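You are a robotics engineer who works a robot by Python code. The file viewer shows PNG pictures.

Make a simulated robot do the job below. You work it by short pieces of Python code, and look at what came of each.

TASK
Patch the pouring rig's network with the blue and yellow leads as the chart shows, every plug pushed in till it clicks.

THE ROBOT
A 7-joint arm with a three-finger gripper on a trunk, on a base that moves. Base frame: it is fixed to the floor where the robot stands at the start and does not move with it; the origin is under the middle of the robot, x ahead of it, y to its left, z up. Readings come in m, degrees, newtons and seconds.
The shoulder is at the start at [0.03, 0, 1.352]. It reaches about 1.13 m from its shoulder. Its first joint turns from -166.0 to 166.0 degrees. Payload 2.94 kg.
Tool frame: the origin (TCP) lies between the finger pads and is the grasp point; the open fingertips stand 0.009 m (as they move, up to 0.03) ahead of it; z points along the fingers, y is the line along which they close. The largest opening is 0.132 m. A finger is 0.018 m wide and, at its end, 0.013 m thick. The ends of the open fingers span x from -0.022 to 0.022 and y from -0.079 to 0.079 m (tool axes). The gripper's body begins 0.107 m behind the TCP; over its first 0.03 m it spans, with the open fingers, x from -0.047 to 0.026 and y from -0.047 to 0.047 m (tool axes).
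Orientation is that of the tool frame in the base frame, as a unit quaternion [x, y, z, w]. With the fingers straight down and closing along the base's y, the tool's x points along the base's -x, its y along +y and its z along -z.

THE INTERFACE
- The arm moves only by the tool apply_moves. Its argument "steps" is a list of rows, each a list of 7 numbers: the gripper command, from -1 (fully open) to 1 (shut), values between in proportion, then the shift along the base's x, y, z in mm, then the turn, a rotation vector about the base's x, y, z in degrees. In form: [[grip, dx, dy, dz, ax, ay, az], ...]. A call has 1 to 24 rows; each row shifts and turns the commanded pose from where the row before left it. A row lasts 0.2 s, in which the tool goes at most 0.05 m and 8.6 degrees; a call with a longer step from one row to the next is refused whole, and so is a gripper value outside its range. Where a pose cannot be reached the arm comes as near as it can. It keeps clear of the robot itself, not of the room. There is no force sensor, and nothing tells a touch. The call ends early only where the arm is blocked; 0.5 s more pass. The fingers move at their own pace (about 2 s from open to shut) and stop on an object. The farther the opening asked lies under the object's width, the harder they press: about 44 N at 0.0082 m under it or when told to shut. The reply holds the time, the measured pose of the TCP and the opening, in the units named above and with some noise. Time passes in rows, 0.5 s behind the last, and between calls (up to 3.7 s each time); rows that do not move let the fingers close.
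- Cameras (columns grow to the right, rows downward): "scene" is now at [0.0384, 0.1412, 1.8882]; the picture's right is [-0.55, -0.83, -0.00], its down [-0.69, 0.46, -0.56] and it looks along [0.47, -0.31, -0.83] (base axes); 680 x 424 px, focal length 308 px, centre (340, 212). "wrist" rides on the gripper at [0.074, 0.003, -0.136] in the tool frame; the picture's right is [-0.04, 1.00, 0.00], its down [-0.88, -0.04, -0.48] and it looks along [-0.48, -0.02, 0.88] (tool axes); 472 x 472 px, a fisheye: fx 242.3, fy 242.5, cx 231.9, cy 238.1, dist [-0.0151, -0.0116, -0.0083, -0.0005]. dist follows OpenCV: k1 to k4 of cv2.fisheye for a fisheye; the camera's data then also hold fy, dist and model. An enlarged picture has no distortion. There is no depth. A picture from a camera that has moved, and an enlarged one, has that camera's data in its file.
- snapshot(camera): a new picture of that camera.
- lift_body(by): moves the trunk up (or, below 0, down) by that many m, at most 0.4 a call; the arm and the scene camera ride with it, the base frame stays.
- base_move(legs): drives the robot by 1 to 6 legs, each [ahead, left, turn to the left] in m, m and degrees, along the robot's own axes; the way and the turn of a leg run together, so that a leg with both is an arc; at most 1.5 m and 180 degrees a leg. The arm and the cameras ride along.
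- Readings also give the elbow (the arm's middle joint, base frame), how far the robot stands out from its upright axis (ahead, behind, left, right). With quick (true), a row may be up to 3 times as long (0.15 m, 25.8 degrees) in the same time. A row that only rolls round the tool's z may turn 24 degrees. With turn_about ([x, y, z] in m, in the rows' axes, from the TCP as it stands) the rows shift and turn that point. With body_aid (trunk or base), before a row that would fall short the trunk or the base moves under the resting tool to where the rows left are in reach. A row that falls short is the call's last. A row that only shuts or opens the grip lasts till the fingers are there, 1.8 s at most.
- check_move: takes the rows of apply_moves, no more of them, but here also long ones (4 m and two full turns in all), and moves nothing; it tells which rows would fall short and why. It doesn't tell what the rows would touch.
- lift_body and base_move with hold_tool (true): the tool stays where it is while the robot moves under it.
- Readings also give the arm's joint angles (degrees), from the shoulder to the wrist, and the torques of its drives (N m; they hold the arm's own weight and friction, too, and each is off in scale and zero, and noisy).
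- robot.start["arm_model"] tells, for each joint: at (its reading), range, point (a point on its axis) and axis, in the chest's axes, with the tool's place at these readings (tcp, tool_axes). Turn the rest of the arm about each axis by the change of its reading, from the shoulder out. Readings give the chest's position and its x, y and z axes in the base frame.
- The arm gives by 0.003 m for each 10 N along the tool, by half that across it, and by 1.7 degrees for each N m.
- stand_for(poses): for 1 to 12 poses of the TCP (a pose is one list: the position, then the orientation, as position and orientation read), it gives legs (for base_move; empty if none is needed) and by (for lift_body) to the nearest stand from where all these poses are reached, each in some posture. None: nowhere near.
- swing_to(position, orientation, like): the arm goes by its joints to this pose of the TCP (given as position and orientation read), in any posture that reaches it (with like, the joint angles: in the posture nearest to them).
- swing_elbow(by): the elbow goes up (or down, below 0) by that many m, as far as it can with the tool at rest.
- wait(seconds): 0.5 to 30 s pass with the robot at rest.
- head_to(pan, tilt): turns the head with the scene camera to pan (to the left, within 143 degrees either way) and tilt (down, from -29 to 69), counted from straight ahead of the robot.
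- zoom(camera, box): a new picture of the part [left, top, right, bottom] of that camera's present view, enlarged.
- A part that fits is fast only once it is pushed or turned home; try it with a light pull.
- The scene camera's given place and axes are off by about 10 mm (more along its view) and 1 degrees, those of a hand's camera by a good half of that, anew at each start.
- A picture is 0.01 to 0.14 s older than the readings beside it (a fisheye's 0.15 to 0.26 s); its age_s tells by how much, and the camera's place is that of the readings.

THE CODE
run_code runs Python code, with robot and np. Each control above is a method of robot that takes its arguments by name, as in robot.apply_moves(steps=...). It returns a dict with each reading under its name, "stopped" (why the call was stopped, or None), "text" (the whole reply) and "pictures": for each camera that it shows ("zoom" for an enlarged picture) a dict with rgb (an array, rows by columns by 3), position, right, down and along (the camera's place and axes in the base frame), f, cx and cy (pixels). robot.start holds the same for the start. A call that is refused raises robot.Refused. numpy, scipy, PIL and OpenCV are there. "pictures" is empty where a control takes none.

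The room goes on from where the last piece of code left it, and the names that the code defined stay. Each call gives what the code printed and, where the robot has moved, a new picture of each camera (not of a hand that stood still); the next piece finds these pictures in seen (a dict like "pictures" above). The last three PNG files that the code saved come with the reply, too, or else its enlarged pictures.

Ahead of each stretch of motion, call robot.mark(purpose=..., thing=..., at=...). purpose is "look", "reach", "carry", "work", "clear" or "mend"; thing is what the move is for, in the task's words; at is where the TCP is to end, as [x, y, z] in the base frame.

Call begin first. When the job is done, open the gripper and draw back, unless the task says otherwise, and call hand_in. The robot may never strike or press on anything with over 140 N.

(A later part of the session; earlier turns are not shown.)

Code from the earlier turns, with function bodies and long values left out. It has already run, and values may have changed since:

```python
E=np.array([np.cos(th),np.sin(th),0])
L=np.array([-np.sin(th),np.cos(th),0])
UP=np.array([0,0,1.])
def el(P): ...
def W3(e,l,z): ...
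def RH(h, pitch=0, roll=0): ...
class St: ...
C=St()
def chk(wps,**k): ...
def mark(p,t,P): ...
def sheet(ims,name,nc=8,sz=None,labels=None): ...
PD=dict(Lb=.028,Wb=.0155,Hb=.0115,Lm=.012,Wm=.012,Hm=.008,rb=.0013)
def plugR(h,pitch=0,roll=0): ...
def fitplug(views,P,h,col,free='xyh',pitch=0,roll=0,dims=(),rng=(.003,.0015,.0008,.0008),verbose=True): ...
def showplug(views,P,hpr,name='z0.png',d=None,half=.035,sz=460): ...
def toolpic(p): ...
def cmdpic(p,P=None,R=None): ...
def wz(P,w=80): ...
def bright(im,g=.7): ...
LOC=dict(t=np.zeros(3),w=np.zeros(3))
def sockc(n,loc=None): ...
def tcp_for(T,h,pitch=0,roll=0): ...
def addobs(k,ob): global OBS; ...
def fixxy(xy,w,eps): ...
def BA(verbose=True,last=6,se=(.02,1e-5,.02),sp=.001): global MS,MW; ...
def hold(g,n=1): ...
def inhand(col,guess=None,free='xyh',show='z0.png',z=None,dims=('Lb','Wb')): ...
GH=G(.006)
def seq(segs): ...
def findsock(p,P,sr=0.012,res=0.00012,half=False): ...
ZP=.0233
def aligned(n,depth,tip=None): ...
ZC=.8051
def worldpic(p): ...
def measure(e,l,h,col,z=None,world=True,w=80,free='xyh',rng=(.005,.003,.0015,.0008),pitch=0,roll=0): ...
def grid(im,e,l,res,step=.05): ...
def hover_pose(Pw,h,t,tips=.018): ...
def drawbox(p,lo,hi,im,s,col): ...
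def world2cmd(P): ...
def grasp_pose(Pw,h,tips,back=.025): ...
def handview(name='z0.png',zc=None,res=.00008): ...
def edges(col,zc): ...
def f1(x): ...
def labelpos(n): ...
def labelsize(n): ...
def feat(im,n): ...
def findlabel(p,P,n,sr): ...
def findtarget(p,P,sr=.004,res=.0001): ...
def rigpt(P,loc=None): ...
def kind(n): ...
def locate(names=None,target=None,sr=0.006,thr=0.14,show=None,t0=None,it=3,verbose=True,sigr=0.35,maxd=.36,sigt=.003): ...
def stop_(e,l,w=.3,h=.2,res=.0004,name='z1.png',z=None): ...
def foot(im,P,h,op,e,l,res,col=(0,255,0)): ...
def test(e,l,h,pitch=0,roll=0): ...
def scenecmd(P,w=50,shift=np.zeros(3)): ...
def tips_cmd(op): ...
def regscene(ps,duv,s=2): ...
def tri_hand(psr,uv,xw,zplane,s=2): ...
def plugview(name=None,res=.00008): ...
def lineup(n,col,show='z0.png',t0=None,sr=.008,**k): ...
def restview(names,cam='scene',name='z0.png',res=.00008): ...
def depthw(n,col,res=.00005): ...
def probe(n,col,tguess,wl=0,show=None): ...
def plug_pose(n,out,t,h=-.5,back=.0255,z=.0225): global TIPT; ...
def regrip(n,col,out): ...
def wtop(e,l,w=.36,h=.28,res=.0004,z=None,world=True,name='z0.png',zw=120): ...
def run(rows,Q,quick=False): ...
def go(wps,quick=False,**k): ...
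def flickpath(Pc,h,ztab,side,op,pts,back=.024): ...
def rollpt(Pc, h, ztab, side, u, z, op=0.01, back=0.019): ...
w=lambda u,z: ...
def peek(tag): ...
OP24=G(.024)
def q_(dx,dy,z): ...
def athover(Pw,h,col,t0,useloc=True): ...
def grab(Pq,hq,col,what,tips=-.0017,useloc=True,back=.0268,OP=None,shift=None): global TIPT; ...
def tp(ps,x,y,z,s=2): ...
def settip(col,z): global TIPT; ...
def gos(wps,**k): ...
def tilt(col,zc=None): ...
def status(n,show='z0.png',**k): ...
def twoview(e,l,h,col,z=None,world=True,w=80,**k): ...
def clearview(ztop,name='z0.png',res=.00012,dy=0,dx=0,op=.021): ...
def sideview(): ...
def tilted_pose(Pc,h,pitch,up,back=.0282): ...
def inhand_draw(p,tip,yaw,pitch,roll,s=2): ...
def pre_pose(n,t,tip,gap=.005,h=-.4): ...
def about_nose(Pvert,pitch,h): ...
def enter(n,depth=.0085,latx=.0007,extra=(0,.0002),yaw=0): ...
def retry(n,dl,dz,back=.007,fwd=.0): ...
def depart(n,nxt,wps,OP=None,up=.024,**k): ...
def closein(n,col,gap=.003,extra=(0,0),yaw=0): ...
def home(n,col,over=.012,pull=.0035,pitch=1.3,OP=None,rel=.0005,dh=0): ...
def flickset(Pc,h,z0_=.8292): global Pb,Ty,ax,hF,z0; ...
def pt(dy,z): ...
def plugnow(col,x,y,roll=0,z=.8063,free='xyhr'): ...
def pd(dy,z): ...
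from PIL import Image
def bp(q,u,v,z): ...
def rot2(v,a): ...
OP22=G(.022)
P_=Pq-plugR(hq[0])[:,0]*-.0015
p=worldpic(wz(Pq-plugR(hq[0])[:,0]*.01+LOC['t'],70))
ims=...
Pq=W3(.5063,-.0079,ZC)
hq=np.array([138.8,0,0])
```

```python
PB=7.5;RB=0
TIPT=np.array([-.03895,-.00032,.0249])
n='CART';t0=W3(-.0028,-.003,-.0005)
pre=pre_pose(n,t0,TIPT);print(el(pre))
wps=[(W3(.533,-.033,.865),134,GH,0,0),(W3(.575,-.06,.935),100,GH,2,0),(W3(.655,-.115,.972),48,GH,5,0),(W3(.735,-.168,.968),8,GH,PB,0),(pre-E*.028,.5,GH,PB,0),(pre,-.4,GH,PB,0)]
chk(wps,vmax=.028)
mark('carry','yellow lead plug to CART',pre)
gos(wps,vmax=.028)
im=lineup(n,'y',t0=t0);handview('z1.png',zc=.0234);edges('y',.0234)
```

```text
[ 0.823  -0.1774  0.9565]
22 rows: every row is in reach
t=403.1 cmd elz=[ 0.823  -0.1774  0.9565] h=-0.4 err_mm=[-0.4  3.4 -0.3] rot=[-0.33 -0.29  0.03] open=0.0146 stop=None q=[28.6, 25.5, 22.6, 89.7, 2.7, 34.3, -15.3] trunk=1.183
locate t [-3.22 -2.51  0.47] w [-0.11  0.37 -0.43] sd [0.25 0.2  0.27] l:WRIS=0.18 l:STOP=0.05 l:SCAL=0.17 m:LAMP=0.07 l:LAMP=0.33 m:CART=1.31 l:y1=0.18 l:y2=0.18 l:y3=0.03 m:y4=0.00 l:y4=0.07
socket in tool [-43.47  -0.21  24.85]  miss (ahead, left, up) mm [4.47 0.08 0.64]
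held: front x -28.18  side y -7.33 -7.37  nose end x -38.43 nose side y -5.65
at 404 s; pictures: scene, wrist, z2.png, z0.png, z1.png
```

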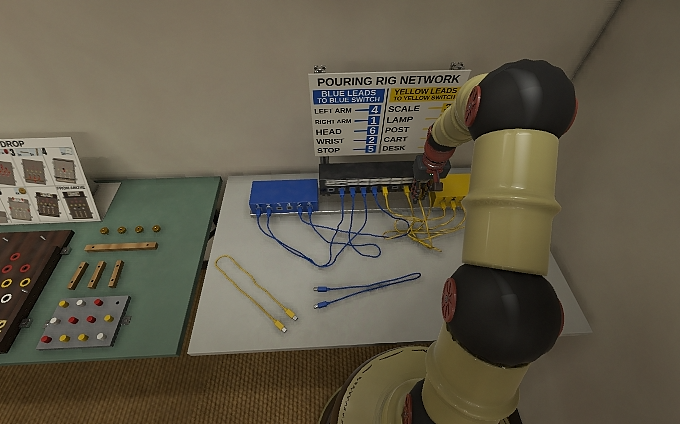

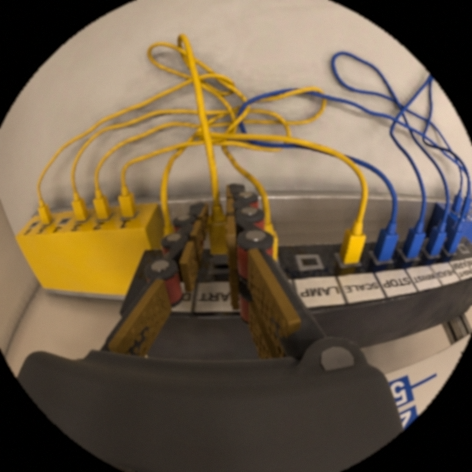

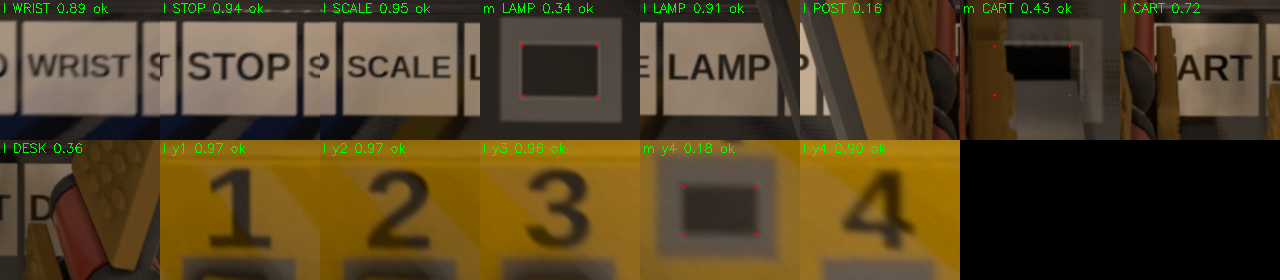

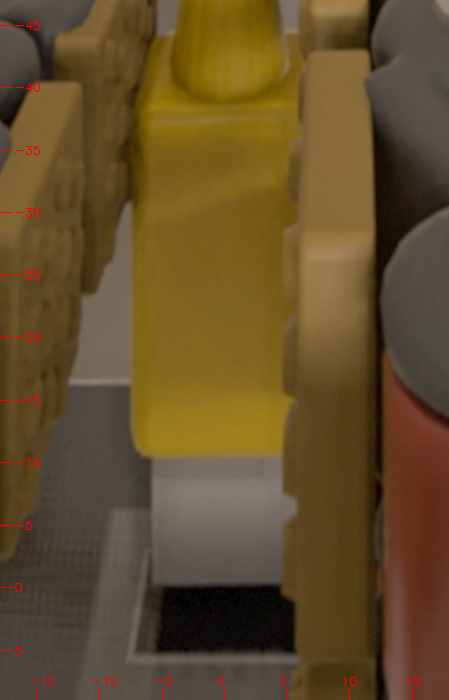

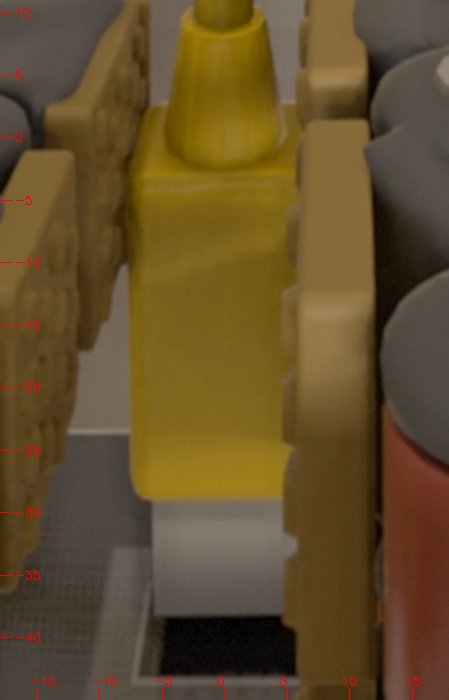

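```python
d,_=enter(n,yaw=0.4,extra=(-.0005,.0002))
if d>2.8: print(home(n,'y'))
```

```text
t=405.0 cmd elz=[ 0.836  -0.1779  0.9573] h=-0.7 err_mm=[-3.2  2.7 -0. ] rot=[-0.03  0.31 -0.08] open=0.0146 stop=None q=[28.5, 27.1, 21.8, 87.5, 2.6, 36.2, -14.6] trunk=1.1823
[-0.54, -28.96, -25.02, -13.76, 0.16, -1.82, 0.12]
t [ 0.5 -3.3 -0.6] sd [0.24 0.18 0.19] nose depth 4.62  socket left 0.28 up -0.88
t=406.3 cmd elz=[ 0.8498 -0.1778  0.9566] h=-0.7 err_mm=[-10.6   1.9  -1.8] rot=[ 0.1   1.63 -0.07] open=0.0146 stop=None q=[28.2, 28.7, 21.5, 85.8, 2.5, 37.0, -14.3] trunk=1.1819
t [ 7.9 -3.5 -0.2] sd [0.35 0.22 0.19] nose depth 11.07  socket left -0.05 up -0.25
   force ~23.3 N  j4 -22.2 j5 1.52  body front -0.37 mm  pitch 7.48
t=406.9 cmd elz=[ 0.8348 -0.1778  0.9573] h=-0.7 err_mm=[ 4.5  1.8 -2.9] rot=[-0.09  0.66  0.27] open=0.0146 stop=None q=[28.4, 27.6, 21.7, 86.8, 2.4, 36.8, -14.5] trunk=1.1811
t [-7.6 -3.6  2.2] sd [0.3  0.21 0.24] nose depth 11.47  socket left -0.23 up 2.05
   force ~-1.2 N  j4 -10.7 j5 0.04  body front -1.13 mm  pitch 7.20
t=408.3 cmd elz=[ 0.8388 -0.1778  0.9573] h=-0.7 err_mm=[-0.2  2.   0.6] rot=[-0.13  0.07  0.14] open=0.0212 stop=None q=[28.4, 27.5, 21.7, 86.9, 2.7, 36.3, -14.8] trunk=1.183
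t [-3.7 -2.9 -0.1] sd [0.29 0.21 0.22] nose depth 11.66  socket left 0.45 up -0.46
   force ~1.4 N  j4 -10.4 j5 0.13  body front -1.11 mm  pitch 7.56
True
at 408 s; pictures: scene, wrist, z0.png
```

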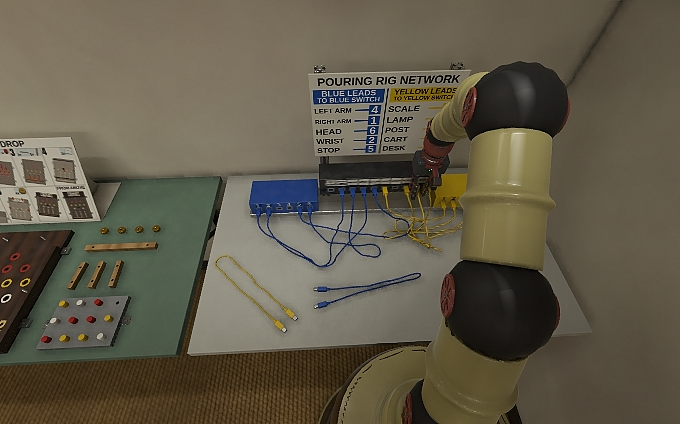

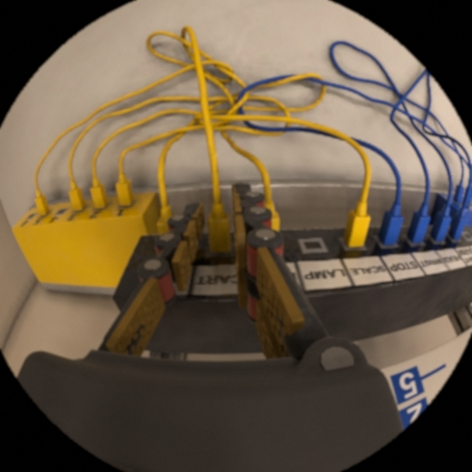

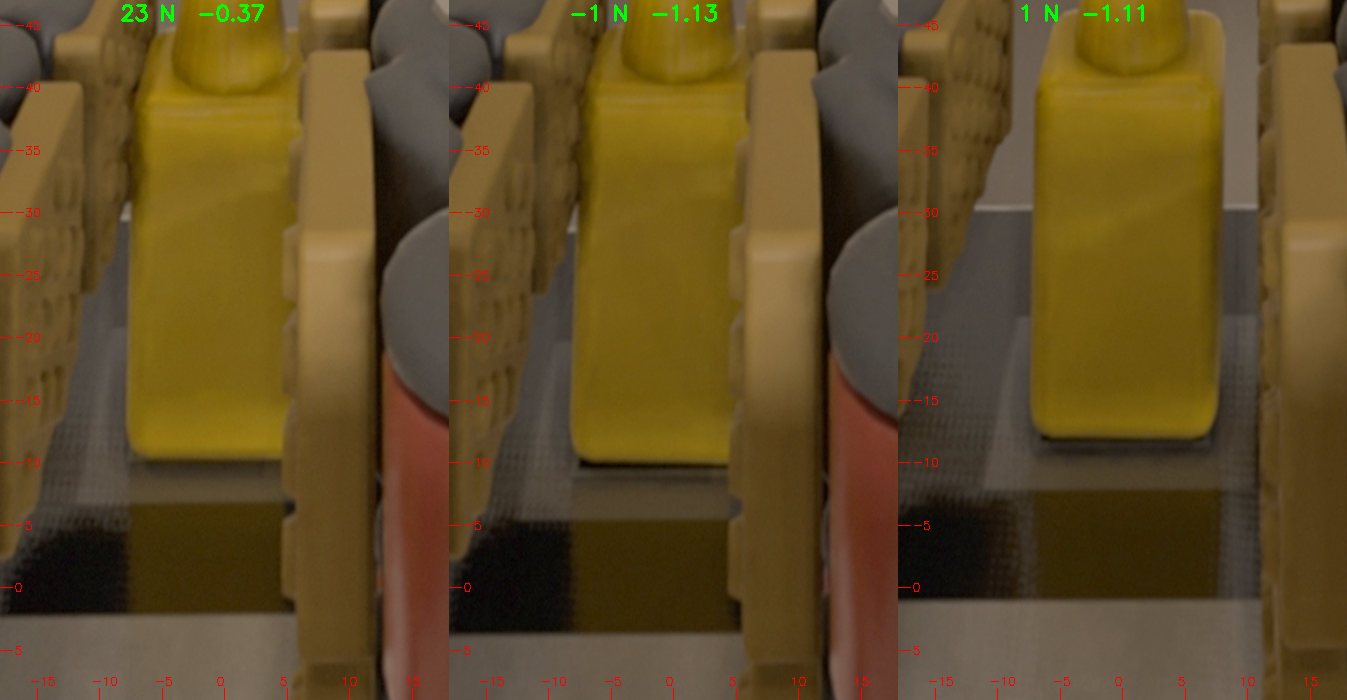

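```python
LOC['t']=C.t_free.copy();LOC['w']=C.w_free.copy()
ob=locate(sr=.01,show=None)
for k in range(3): print([ (m,round(depthw(m,'y'),2)) for m in ('CART','SCALE')])
p=wz(sockc('CART')-E*.008,40);p2=wz(sockc('SCALE')-E*.008,40)
sheet([bright(p['rgb']),bright(p2['rgb'])],'z0.png')
```

```text
locate t [-3.58 -2.8  -0.06] w [-0.22  0.17 -0.49] sd [0.25 0.2  0.2 ] l:STOP=0.04 l:SCAL=0.08 m:LAMP=0.15 l:LAMP=0.15 l:y1=0.22 l:y2=0.09 l:y3=0.09 m:y4=0.04 l:y4=0.05
[('CART', -1.17), ('SCALE', -0.32)]
[('CART', -1.17), ('SCALE', -0.34)]
[('CART', -1.17), ('SCALE', -0.34)]
at 408 s; pictures: z0.png
```

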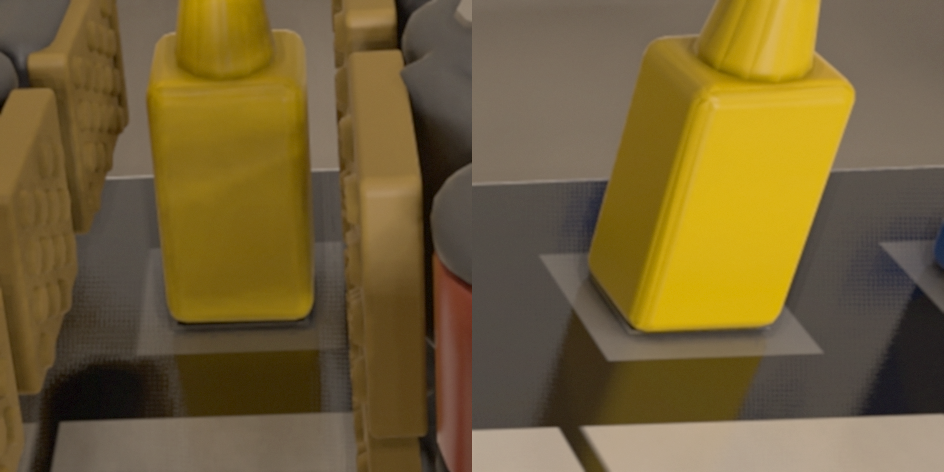

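```python
mark('mend','plug in CART',C.P+E*.0008)
regrip(n,'y',.0008);TIPT[2]+=.0014
print(el(C.seat),el(C.P),TIPT)
print(home(n,'y',pull=.0020,rel=.0008))
```

```text
t=409.5 cmd elz=[ 0.8388 -0.1778  0.9573] h=-0.7 err_mm=[-0.   1.8  0.5] rot=[0.08 0.22 0.29] open=0.0147 stop=None q=[28.5, 27.6, 21.7, 86.8, 2.8, 36.6, -15.1] trunk=1.183
[ 0.8396 -0.1778  0.9573] [ 0.8388 -0.1778  0.9573] [-0.0377 -0.0003  0.0253]
t=410.7 cmd elz=[ 0.8511 -0.1778  0.9567] h=-0.7 err_mm=[-10.1   3.   -2.6] rot=[0.18 1.88 0.07] open=0.0153 stop=None q=[28.2, 29.0, 21.4, 85.4, 2.6, 37.5, -14.4] trunk=1.1831
t [ 7.5 -3.3  0.5] sd [0.36 0.21 0.19] nose depth 11.37  socket left -0.00 up 1.15
   force ~24.2 N  j4 -23.1 j5 1.53  body front -0.95 mm  pitch 6.97
t=411.6 cmd elz=[ 0.8376 -0.1778  0.9573] h=-0.7 err_mm=[ 3.3  2.9 -3.2] rot=[-0.09  0.66  0.27] open=0.0153 stop=None q=[28.4, 27.7, 21.7, 86.6, 2.5, 36.9, -14.7] trunk=1.1813
t [-5.9 -3.3  1.8] sd [0.3  0.21 0.23] nose depth 11.38  socket left -0.06 up 2.21
   force ~0.3 N  j4 -11.2 j5 -0.02  body front -1.49 mm  pitch 7.23
t=413.0 cmd elz=[ 0.8404 -0.1778  0.9573] h=-0.7 err_mm=[1.  3.  0.1] rot=[-0.1   0.07 -0.31] open=0.0203 stop=None q=[28.3, 27.7, 21.7, 86.5, 2.6, 36.7, -14.2] trunk=1.1818
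t [-4.3 -3.5 -0.8] sd [0.28 0.21 0.21] nose depth 12.68  socket left 0.05 up -0.60
   force ~1.3 N  j4 -10.4 j5 0.13  body front -1.01 mm  pitch 7.44
True
at 413 s; pictures: scene, wrist, z0.png
```

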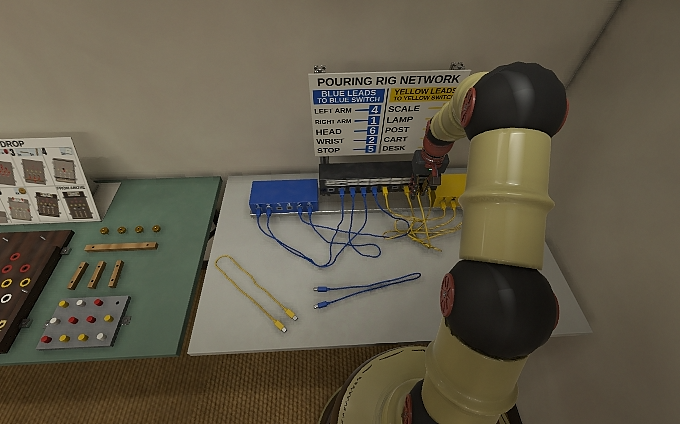

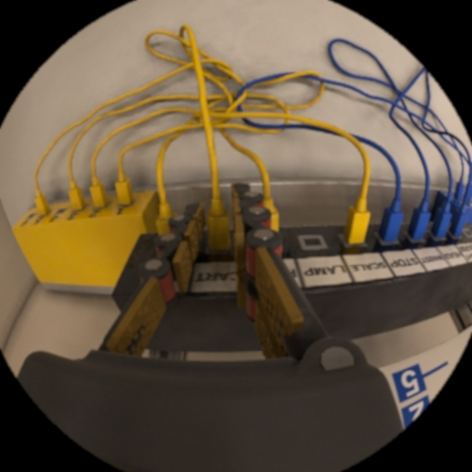

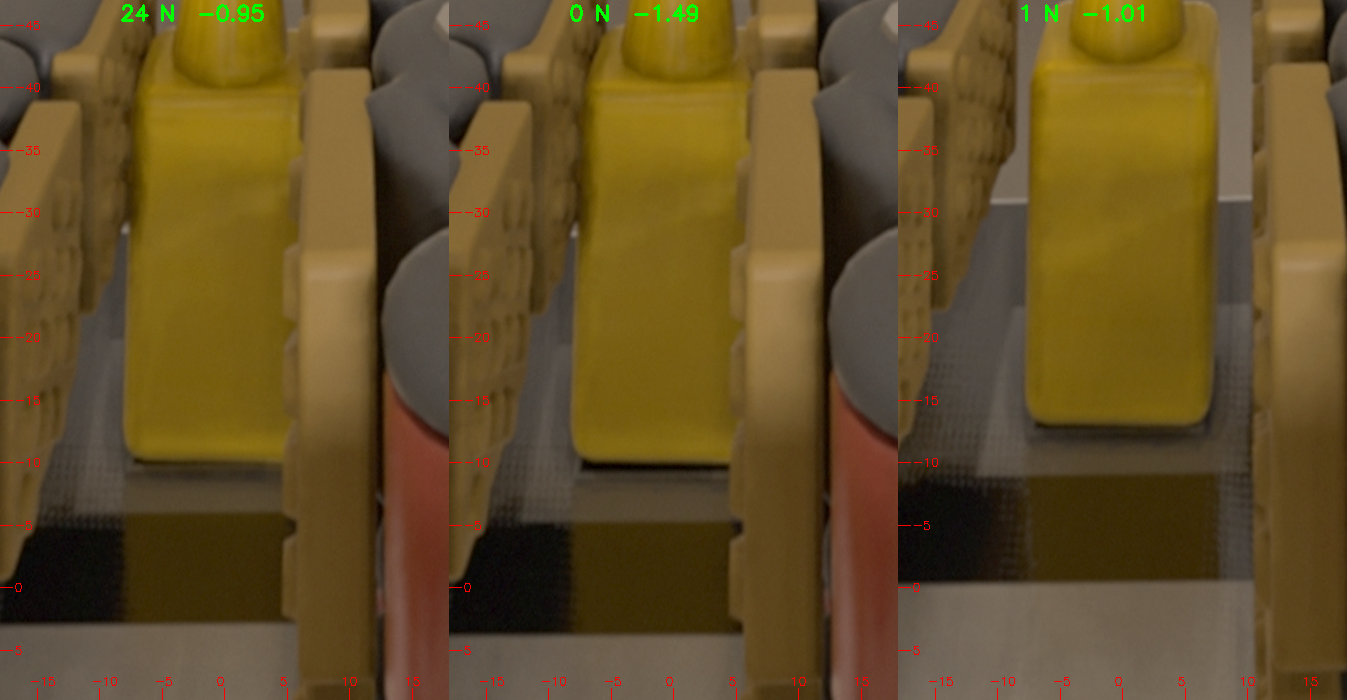

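```python
_=stop_(.62,.02,w=.52,h=.30,res=.0005,name='z0.png')
ims=[bright(scenecmd(W3(e_,l_,.806),45)['rgb']) for e_,l_ in((.555,.15),(.60,-.12))]
sheet(ims,'z1.png')
```

```text
at 413 s; pictures: z0.png, z1.png
```

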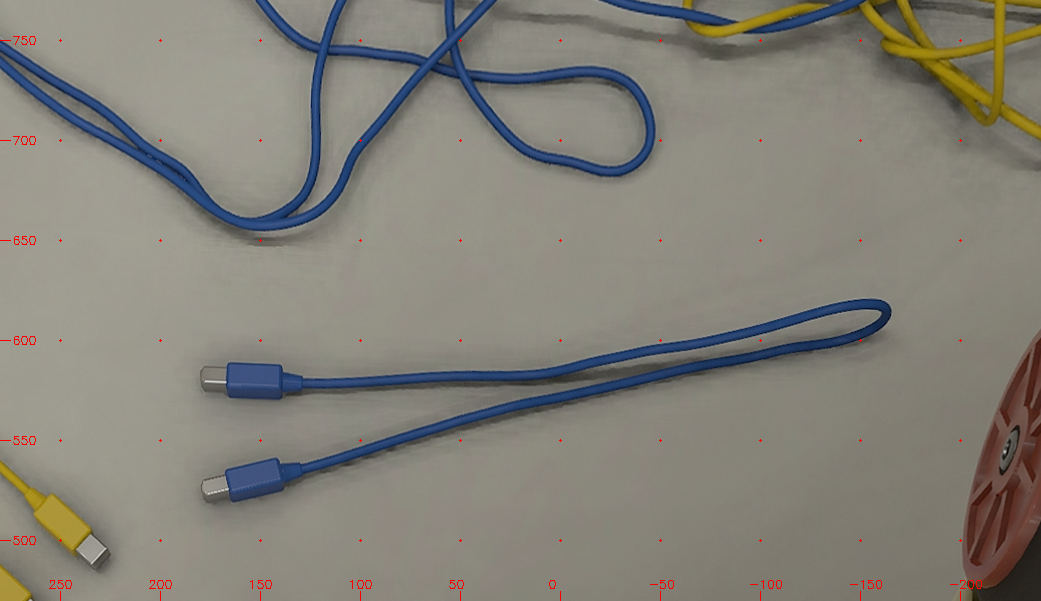

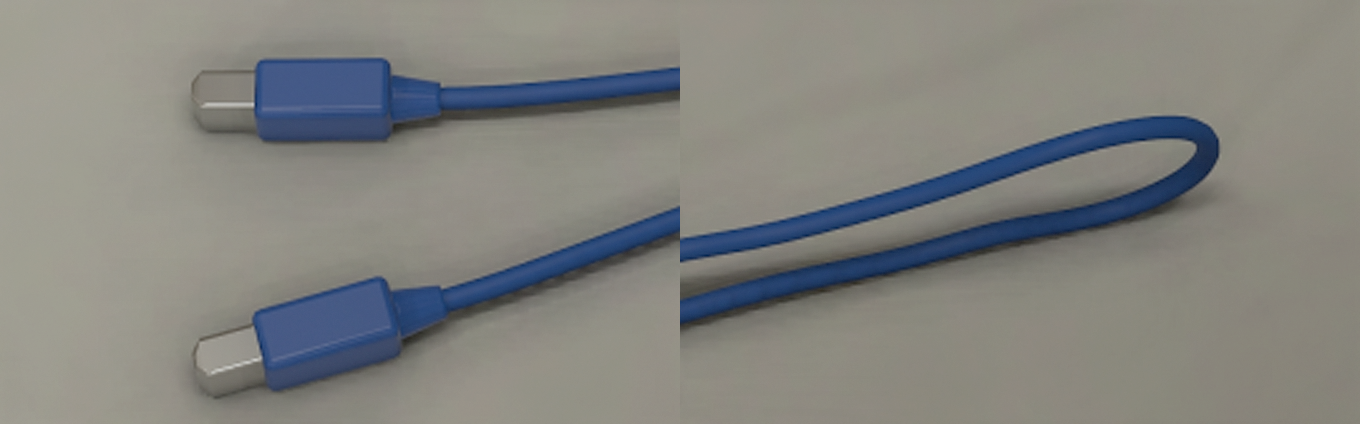

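```python
PB=0;RB=0
hH=14
def tipw(e_,z_,l_=-.127): return (W3(e_,l_,z_+.0294),hH,C.g,0,0)
wps=[(W3(.78,-.172,1.0),3,C.g,4,0),(W3(.66,-.145,.965),10,C.g,0,0),tipw(.590,.885),tipw(.584,.862)]
P1=C.P+W3(-.004,0,0)-C.R[:,2]*.024
arc=[tipw(.598,.847),tipw(.617,.836),tipw(.632,.822),tipw(.639,.8095)]
mark('mend','blue lead (lay its bend flat)',arc[-1][0])
seq([('go',[(P1,C.h,C.g,C.pitch,C.roll)]+wps,dict(vmax=.035)),('go',arc,dict(vmax=.010)),('rest',4)])
_=stop_(.60,.02,w=.52,h=.26,res=.0005,name='z0.png')
ims=[bright(scenecmd(W3(.555,.15,.806),45)['rgb']),bright(wz(W3(.62,-.127,.806),150)['rgb'])]
sheet(ims,'z1.png')
```

```text
t=417.8 cmd elz=[ 0.639  -0.127   0.8389] h=14.0 err_mm=[0.5 2.  0.8] rot=[0.   0.   0.28] open=0.0203 stop=None q=[27.1, 18.5, 36.5, 106.8, 0.1, 18.1, -26.2] trunk=1.1823
at 418 s; pictures: scene, wrist, z0.png, z1.png
```

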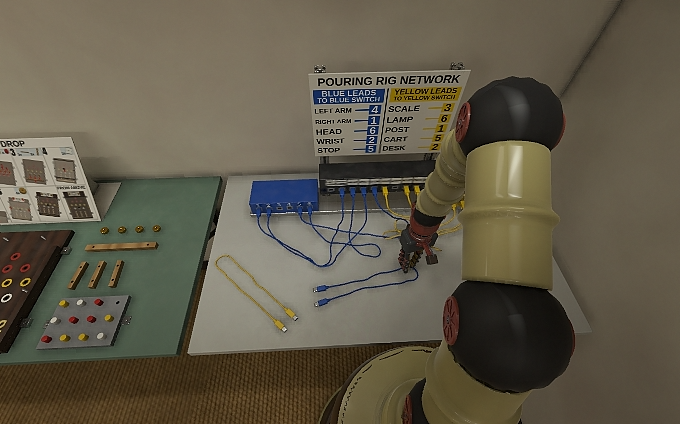

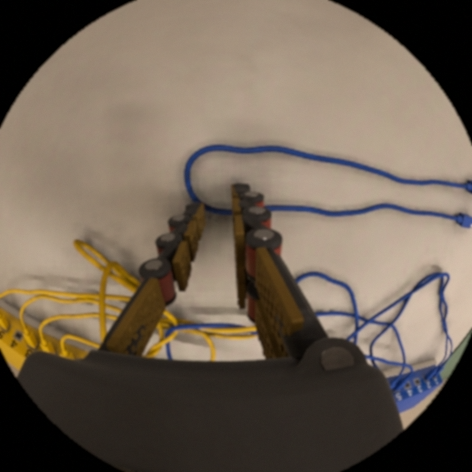

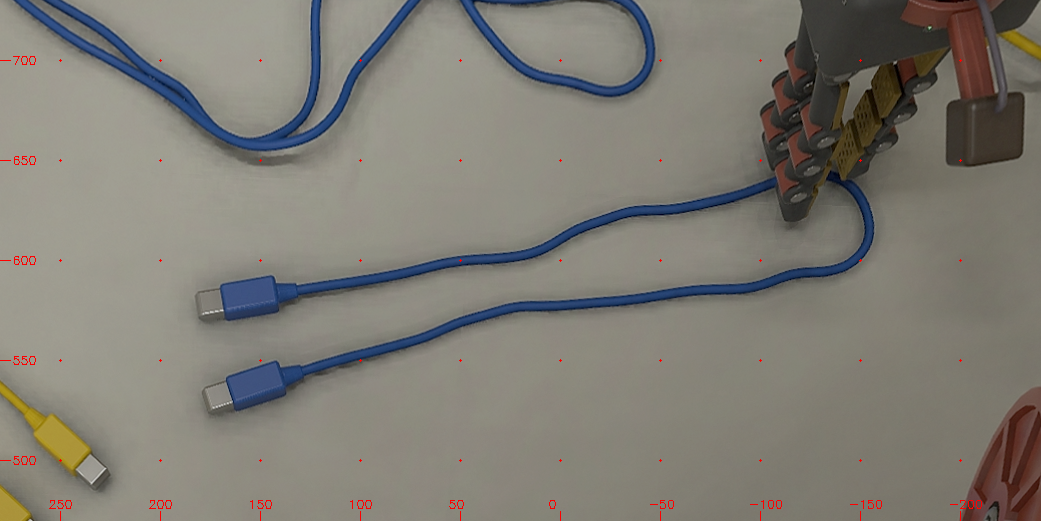

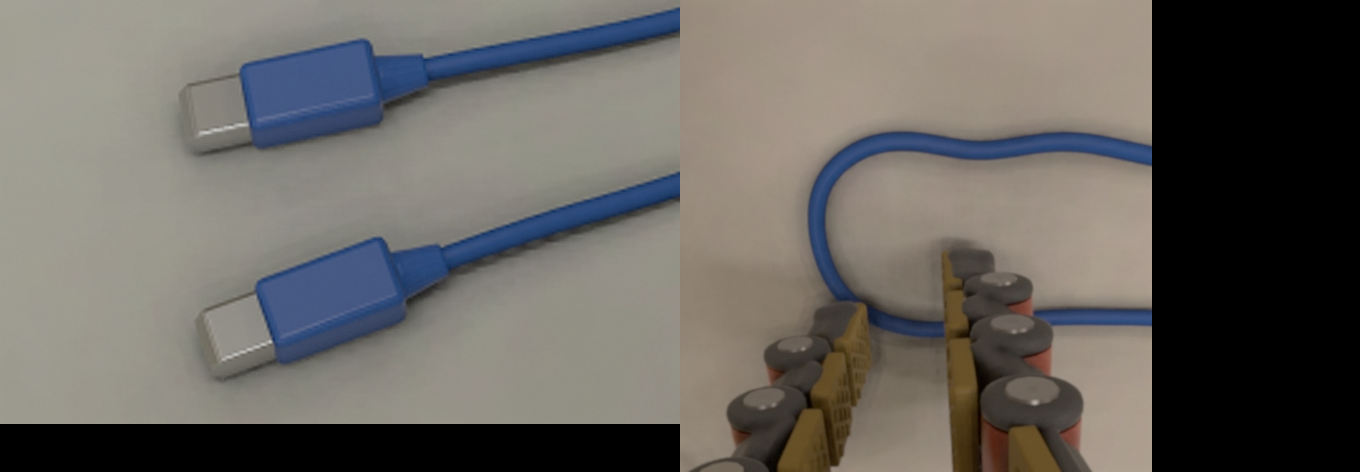

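```python
tC=W3(.002,-.002,0)
Pw=W3(.580,.168,ZC);hA=99
hv=hover_pose(Pw,hA,tC,tips=.019);print(el(hv))
wps=[(C.P+UP*.026+L*.004,18,OP22),(W3(.615,.01,.885),58,OP22),(hv+UP*.012-L*.015,hA-6,OP22),(hv,hA,OP22)]
mark('reach','blue lead plug',hv)
gos(wps,wmax=8.4)
Pq,hq=athover(Pw,hA,'b',tC,useloc=False)
clearview(.8175,name='z1.png',op=.022);
```

```text
[0.5863 0.1385 0.8474]
t=421.4 cmd elz=[0.5863 0.1385 0.8474] h=99.0 err_mm=[1.4 2.4 0.7] rot=[0.   0.   0.04] open=0.0216 stop=None q=[-8.9, 14.8, 38.0, 110.3, 0.1, 16.6, -75.1] trunk=1.1816
plug elz [577.1 170.  805.1] h,p,r [99.5  0.   0. ] {} n [106] inl 102
plug in tool [-30.3   2.6  42.3]
at 422 s; pictures: scene, wrist, z0.png, z1.png
```

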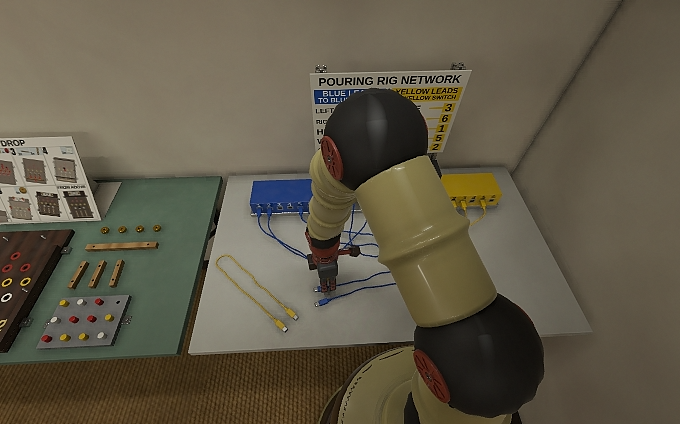

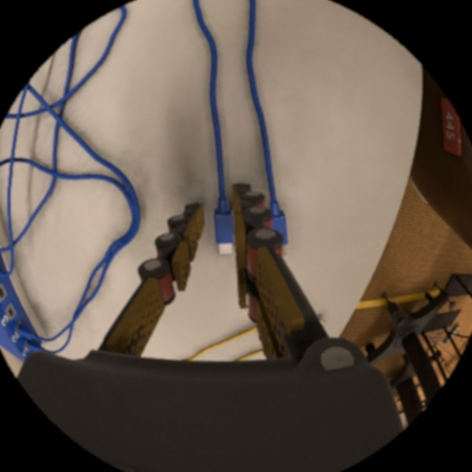

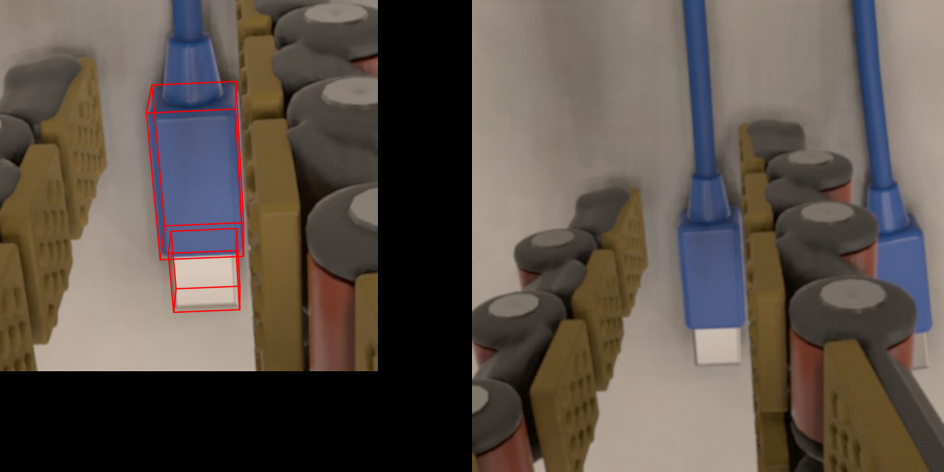

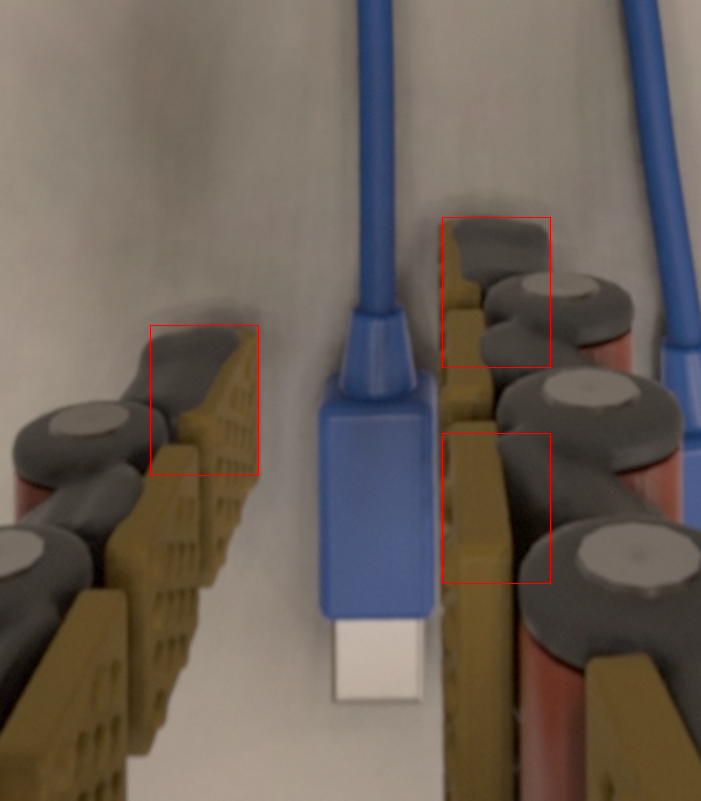

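```python
im=grab(Pq,hq,'b','blue lead plug',tips=0,useloc=False,back=.0282,OP=OP22)
settip('b',ZP+.0001);tilt('b')
```

```text
t=424.4 cmd elz=[0.5837 0.1402 0.8284] h=99.5 err_mm=[-0.3  2.9  0.6] rot=[-0.19  0.12  0.11] open=0.0147 stop=None q=[-9.3, 16.7, 39.2, 109.3, -0.3, 14.6, -74.8] trunk=1.1816
[0.26, -20.95, -17.68, -4.8, 0.0, 0.05, 0.04]
held: front x -29.25  side y -7.18 -7.17  nose end x -40.10 nose side y -5.30
TIPT [-40.8489  -0.4     23.4   ]
held: front x -29.25  side y -7.17 -7.17  nose end x -40.10 nose side y -5.30
TIPT [-40.85  -0.24  23.4 ]
in hand: yaw -0.0  front slope -0.3  roll -0.5
at 424 s; pictures: scene, wrist, z1.png
```

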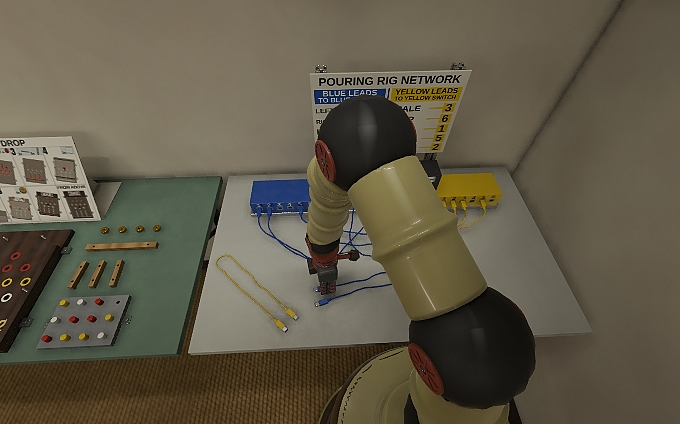

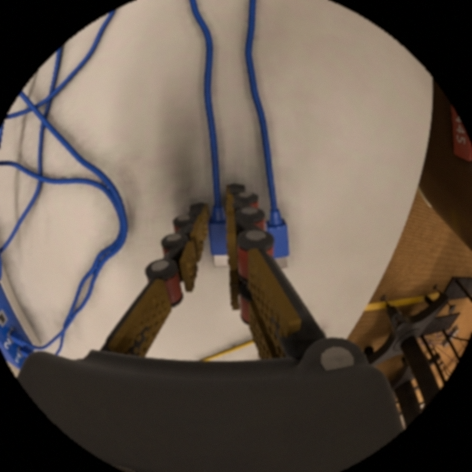

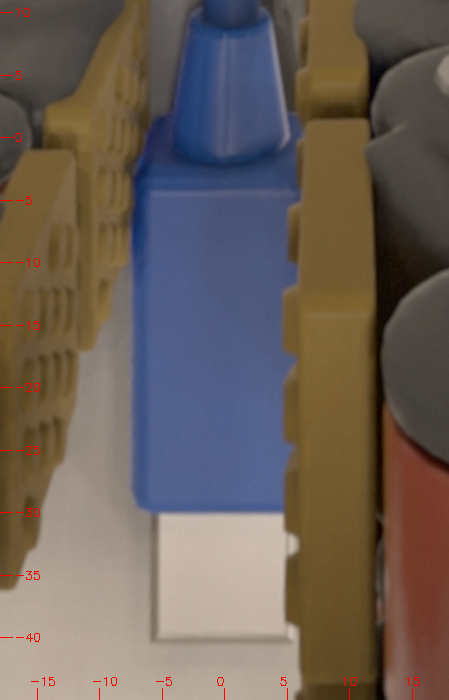

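```python
n='b4';t0=W3(.003,-.003,0)
pre=pre_pose(n,t0,TIPT);print(el(pre))
wps=[(W3(.591,.143,.853),96,GH),(W3(.645,.195,.874),64,GH),(W3(.725,.248,.876),22,GH),(pre-E*.028,2,GH),(pre,-.4,GH)]
chk(wps,vmax=.026)
mark('carry','blue lead plug to b4',pre)
gos(wps,vmax=.026)
im=lineup(n,'b',t0=t0);tilt('b')
```

```text
[0.8299 0.2605 0.8708]
16 rows: every row is in reach
t=428.3 cmd elz=[0.8299 0.2605 0.8708] h=-0.4 err_mm=[ 1.7  2.7 -1.7] rot=[ 0.13 -0.1   0.09] open=0.0147 stop=None q=[-9.9, 43.3, 19.5, 73.0, 0.1, 43.6, 25.3] trunk=1.1825
locate t [ 2.3  -2.58 -0.3 ] w [-0.35 -0.17 -0.56] sd [0.26 0.55 0.42] l:b1=0.01 l:b2=0.23 m:b4=1.34 l:b6=0.27
held: front x -29.38  side y -7.25 -7.13  nose end x -41.03 nose side y -5.80
socket in tool [-45.24  -0.35  23.58]  miss (ahead, left, up) mm [ 4.39 -0.15 -0.18]
in hand: yaw -1.1  front slope -1.0  roll -3.4
at 429 s; pictures: scene, wrist, z2.png, z0.png
```

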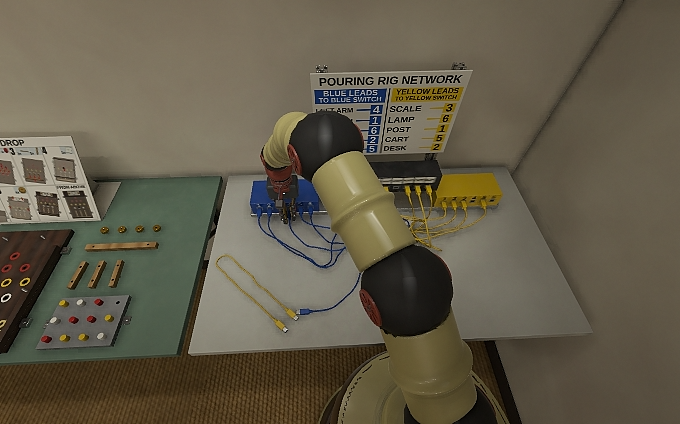

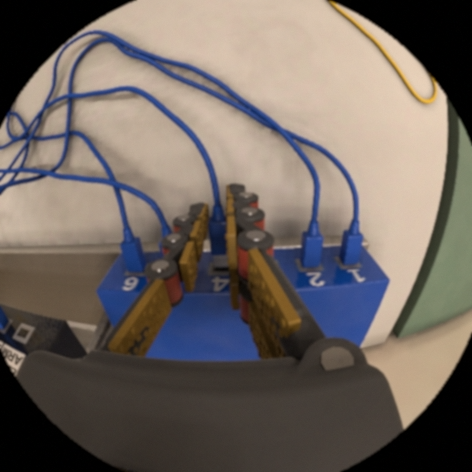

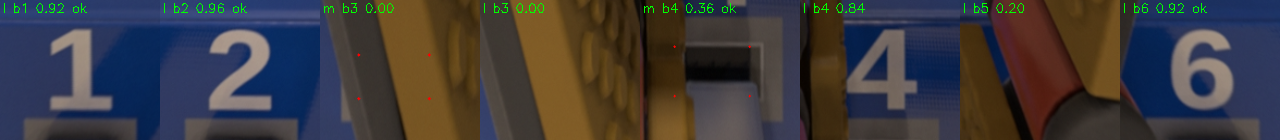

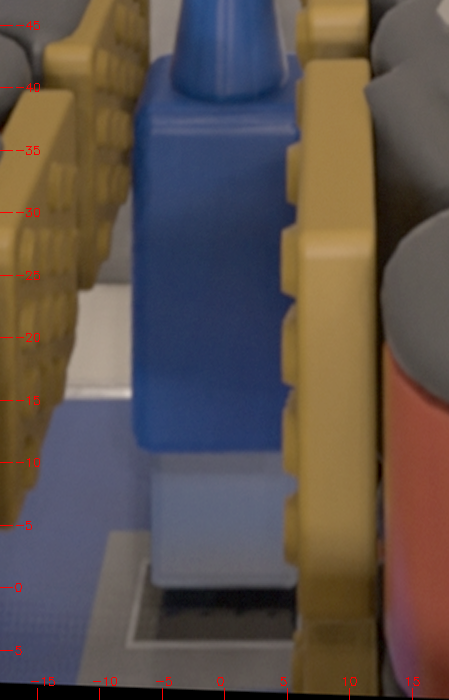

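```python
d,_=enter(n,yaw=-.6,extra=(-.0004,.0005))
if d>2.8: print(home(n,'b',pull=.003))
```

```text
t=430.2 cmd elz=[0.8427 0.2593 0.8711] h=-0.1 err_mm=[-2.5  2.4 -0.3] rot=[-0.06  0.45 -0.15] open=0.0147 stop=None q=[-9.4, 45.1, 18.6, 70.7, 0.3, 45.7, 24.5] trunk=1.1827
[3.4, -35.56, -27.63, -14.39, -0.63, -1.99, 0.02]
t [ 5.6 -3.6 -0.4] sd [0.17 0.36 0.33] nose depth 5.09  socket left 0.15 up -0.49
t=431.5 cmd elz=[0.8565 0.2594 0.8704] h=-0.1 err_mm=[-11.4   3.6   1.1] rot=[-0.08  1.87  0.43] open=0.0147 stop=None q=[-9.0, 46.7, 17.9, 68.8, 0.5, 46.9, 23.6] trunk=1.1832
t [13.9 -3.6  0. ] sd [0.18 0.36 0.39] nose depth 10.71  socket left 0.08 up -0.19
   force ~25.2 N  j4 -22.6 j5 -2.83  body front -0.46 mm  pitch 0.02
t=432.3 cmd elz=[0.842  0.2594 0.8711] h=-0.1 err_mm=[ 3.2  1.3 -1. ] rot=[-0.14  0.21  0.08] open=0.0147 stop=None q=[-9.4, 45.1, 18.7, 70.5, 0.1, 45.4, 24.3] trunk=1.1823
t [-0.9 -3.3  1.3] sd [0.18 0.41 0.67] nose depth 11.06  socket left 0.17 up 0.99
   force ~-2.7 N  j4 -9.8 j5 -0.03  body front -0.58 mm  pitch -0.02
t=433.5 cmd elz=[0.8455 0.2594 0.8711] h=-0.1 err_mm=[ 1.1  2.  -0.3] rot=[-0.14  0.21 -0.04] open=0.0208 stop=None q=[-9.3, 45.4, 18.5, 70.1, -0.1, 45.8, 24.5] trunk=1.1832
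t [ 1.3 -2.5 -0.5] sd [0.17 0.2  0.6 ] nose depth 12.26  socket left 1.11 up -0.69
   force ~-0.1 N  j4 -10.4 j5 -0.03  body front -0.49 mm  pitch -0.17
True
at 434 s; pictures: scene, wrist, z0.png
```

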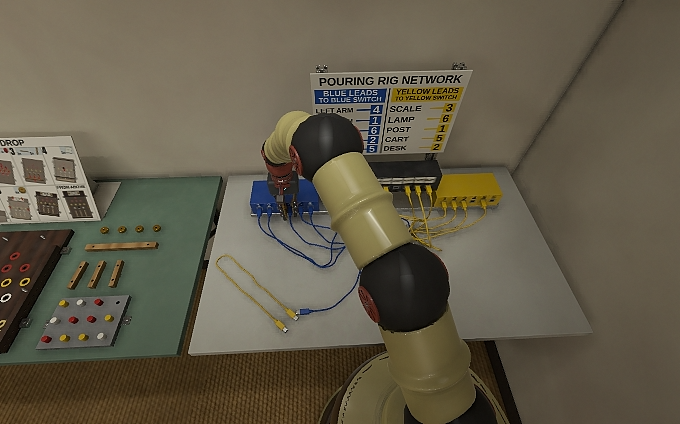

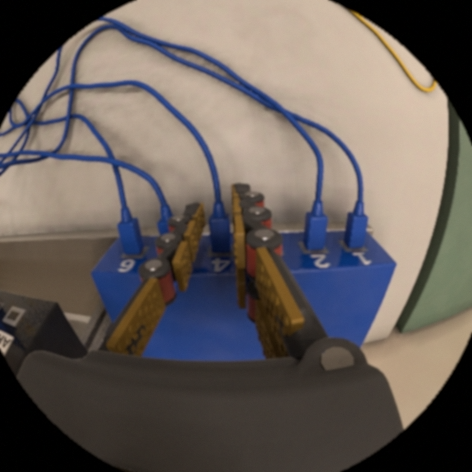

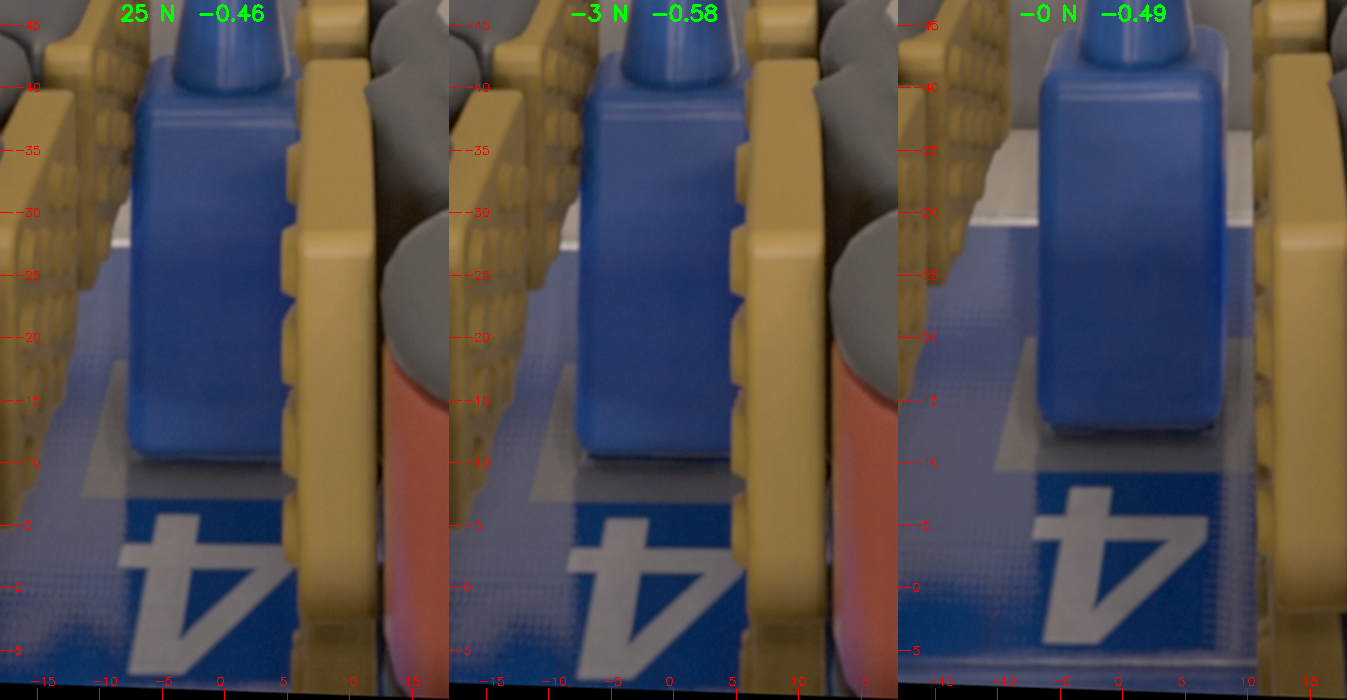

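```python
_=stop_(.60,.25,w=.56,h=.36,res=.0005,name='z0.png')
Image.fromarray(bright(scenecmd(W3(.50,.23,.806),50)['rgb'])).resize((1360,848)).save('z1.png')
```

```text
at 434 s; pictures: z0.png, z1.png
```

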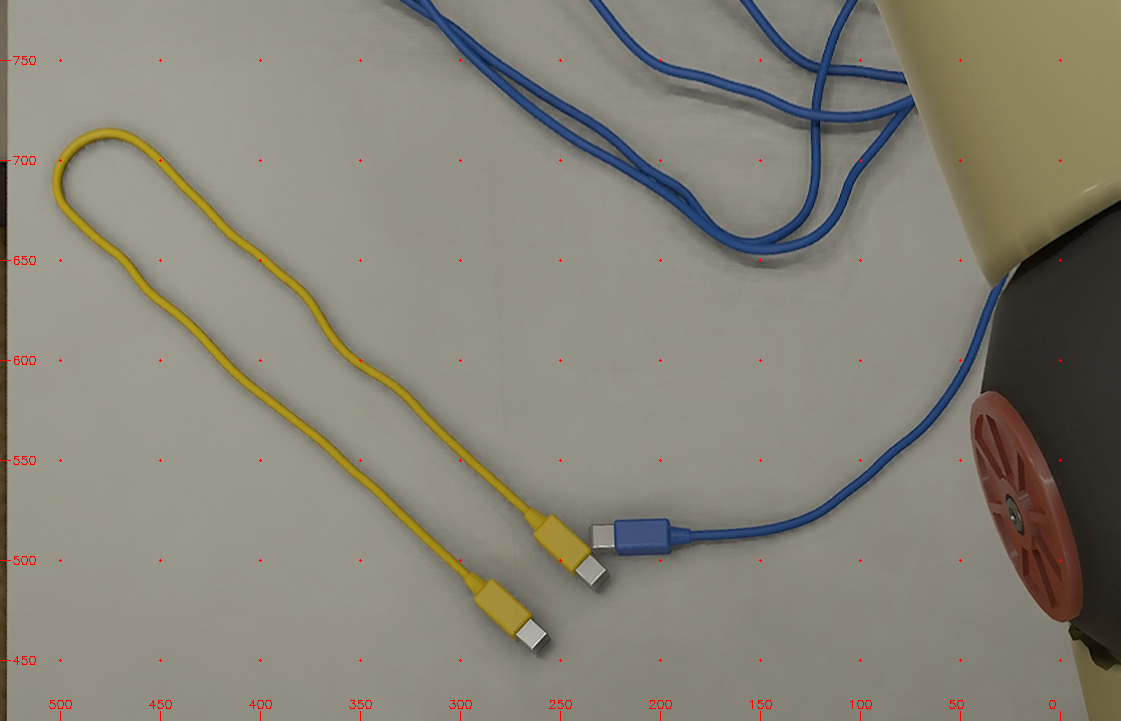

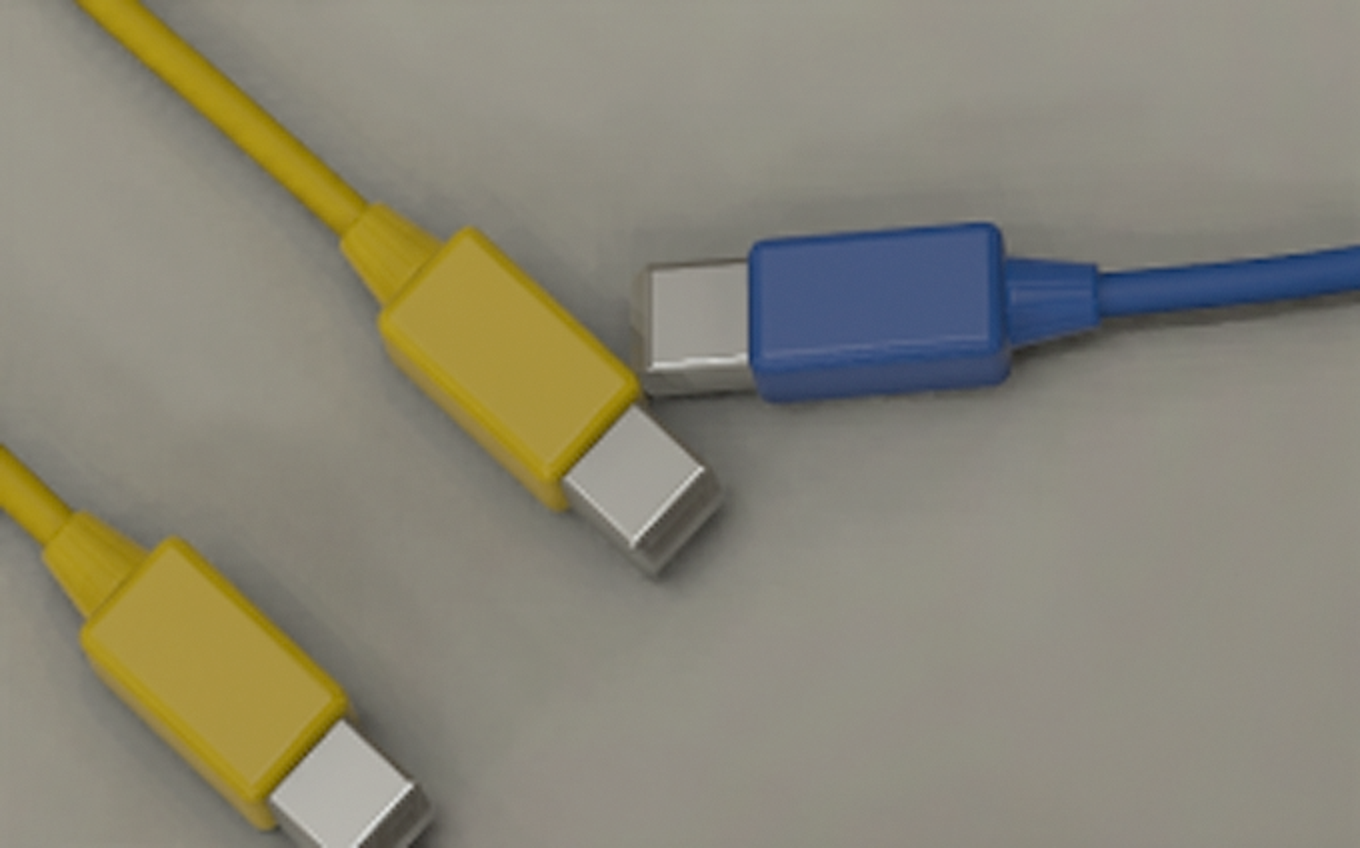

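```python
tL=W3(.003,-.0018,0)
Pw=W3(.5105,.2235,ZC);hA=91
hv=hover_pose(Pw,hA,tL,tips=.019);print(el(hv))
wps=[(W3(.78,.25,.915),12,OP22),(W3(.64,.215,.905),55,OP22),(hv+UP*.016+E*.016,hA-6,OP22),(hv,hA,OP22)]
depart(n,'blue lead, other plug',wps,wmax=8.4)
Pq,hq=athover(Pw,hA,'b',tL,useloc=False)
clearview(.8125,name='z1.png',op=.022);
```

```text
[0.514  0.1939 0.8474]
t=436.7 cmd elz=[0.514  0.1939 0.8474] h=91.0 err_mm=[-1.2  2.1  1.2] rot=[ 0.09 -0.07 -0.02] open=0.0217 stop=None q=[-20.6, 12.0, 39.1, 115.4, 0.4, 13.2, -55.7] trunk=1.1823
plug elz [508.8 226.  805.1] h,p,r [91.6  0.   0. ] {} n [106] inl 99
plug in tool [-30.4   1.6  42.3]
at 437 s; pictures: scene, wrist, z0.png, z1.png
```

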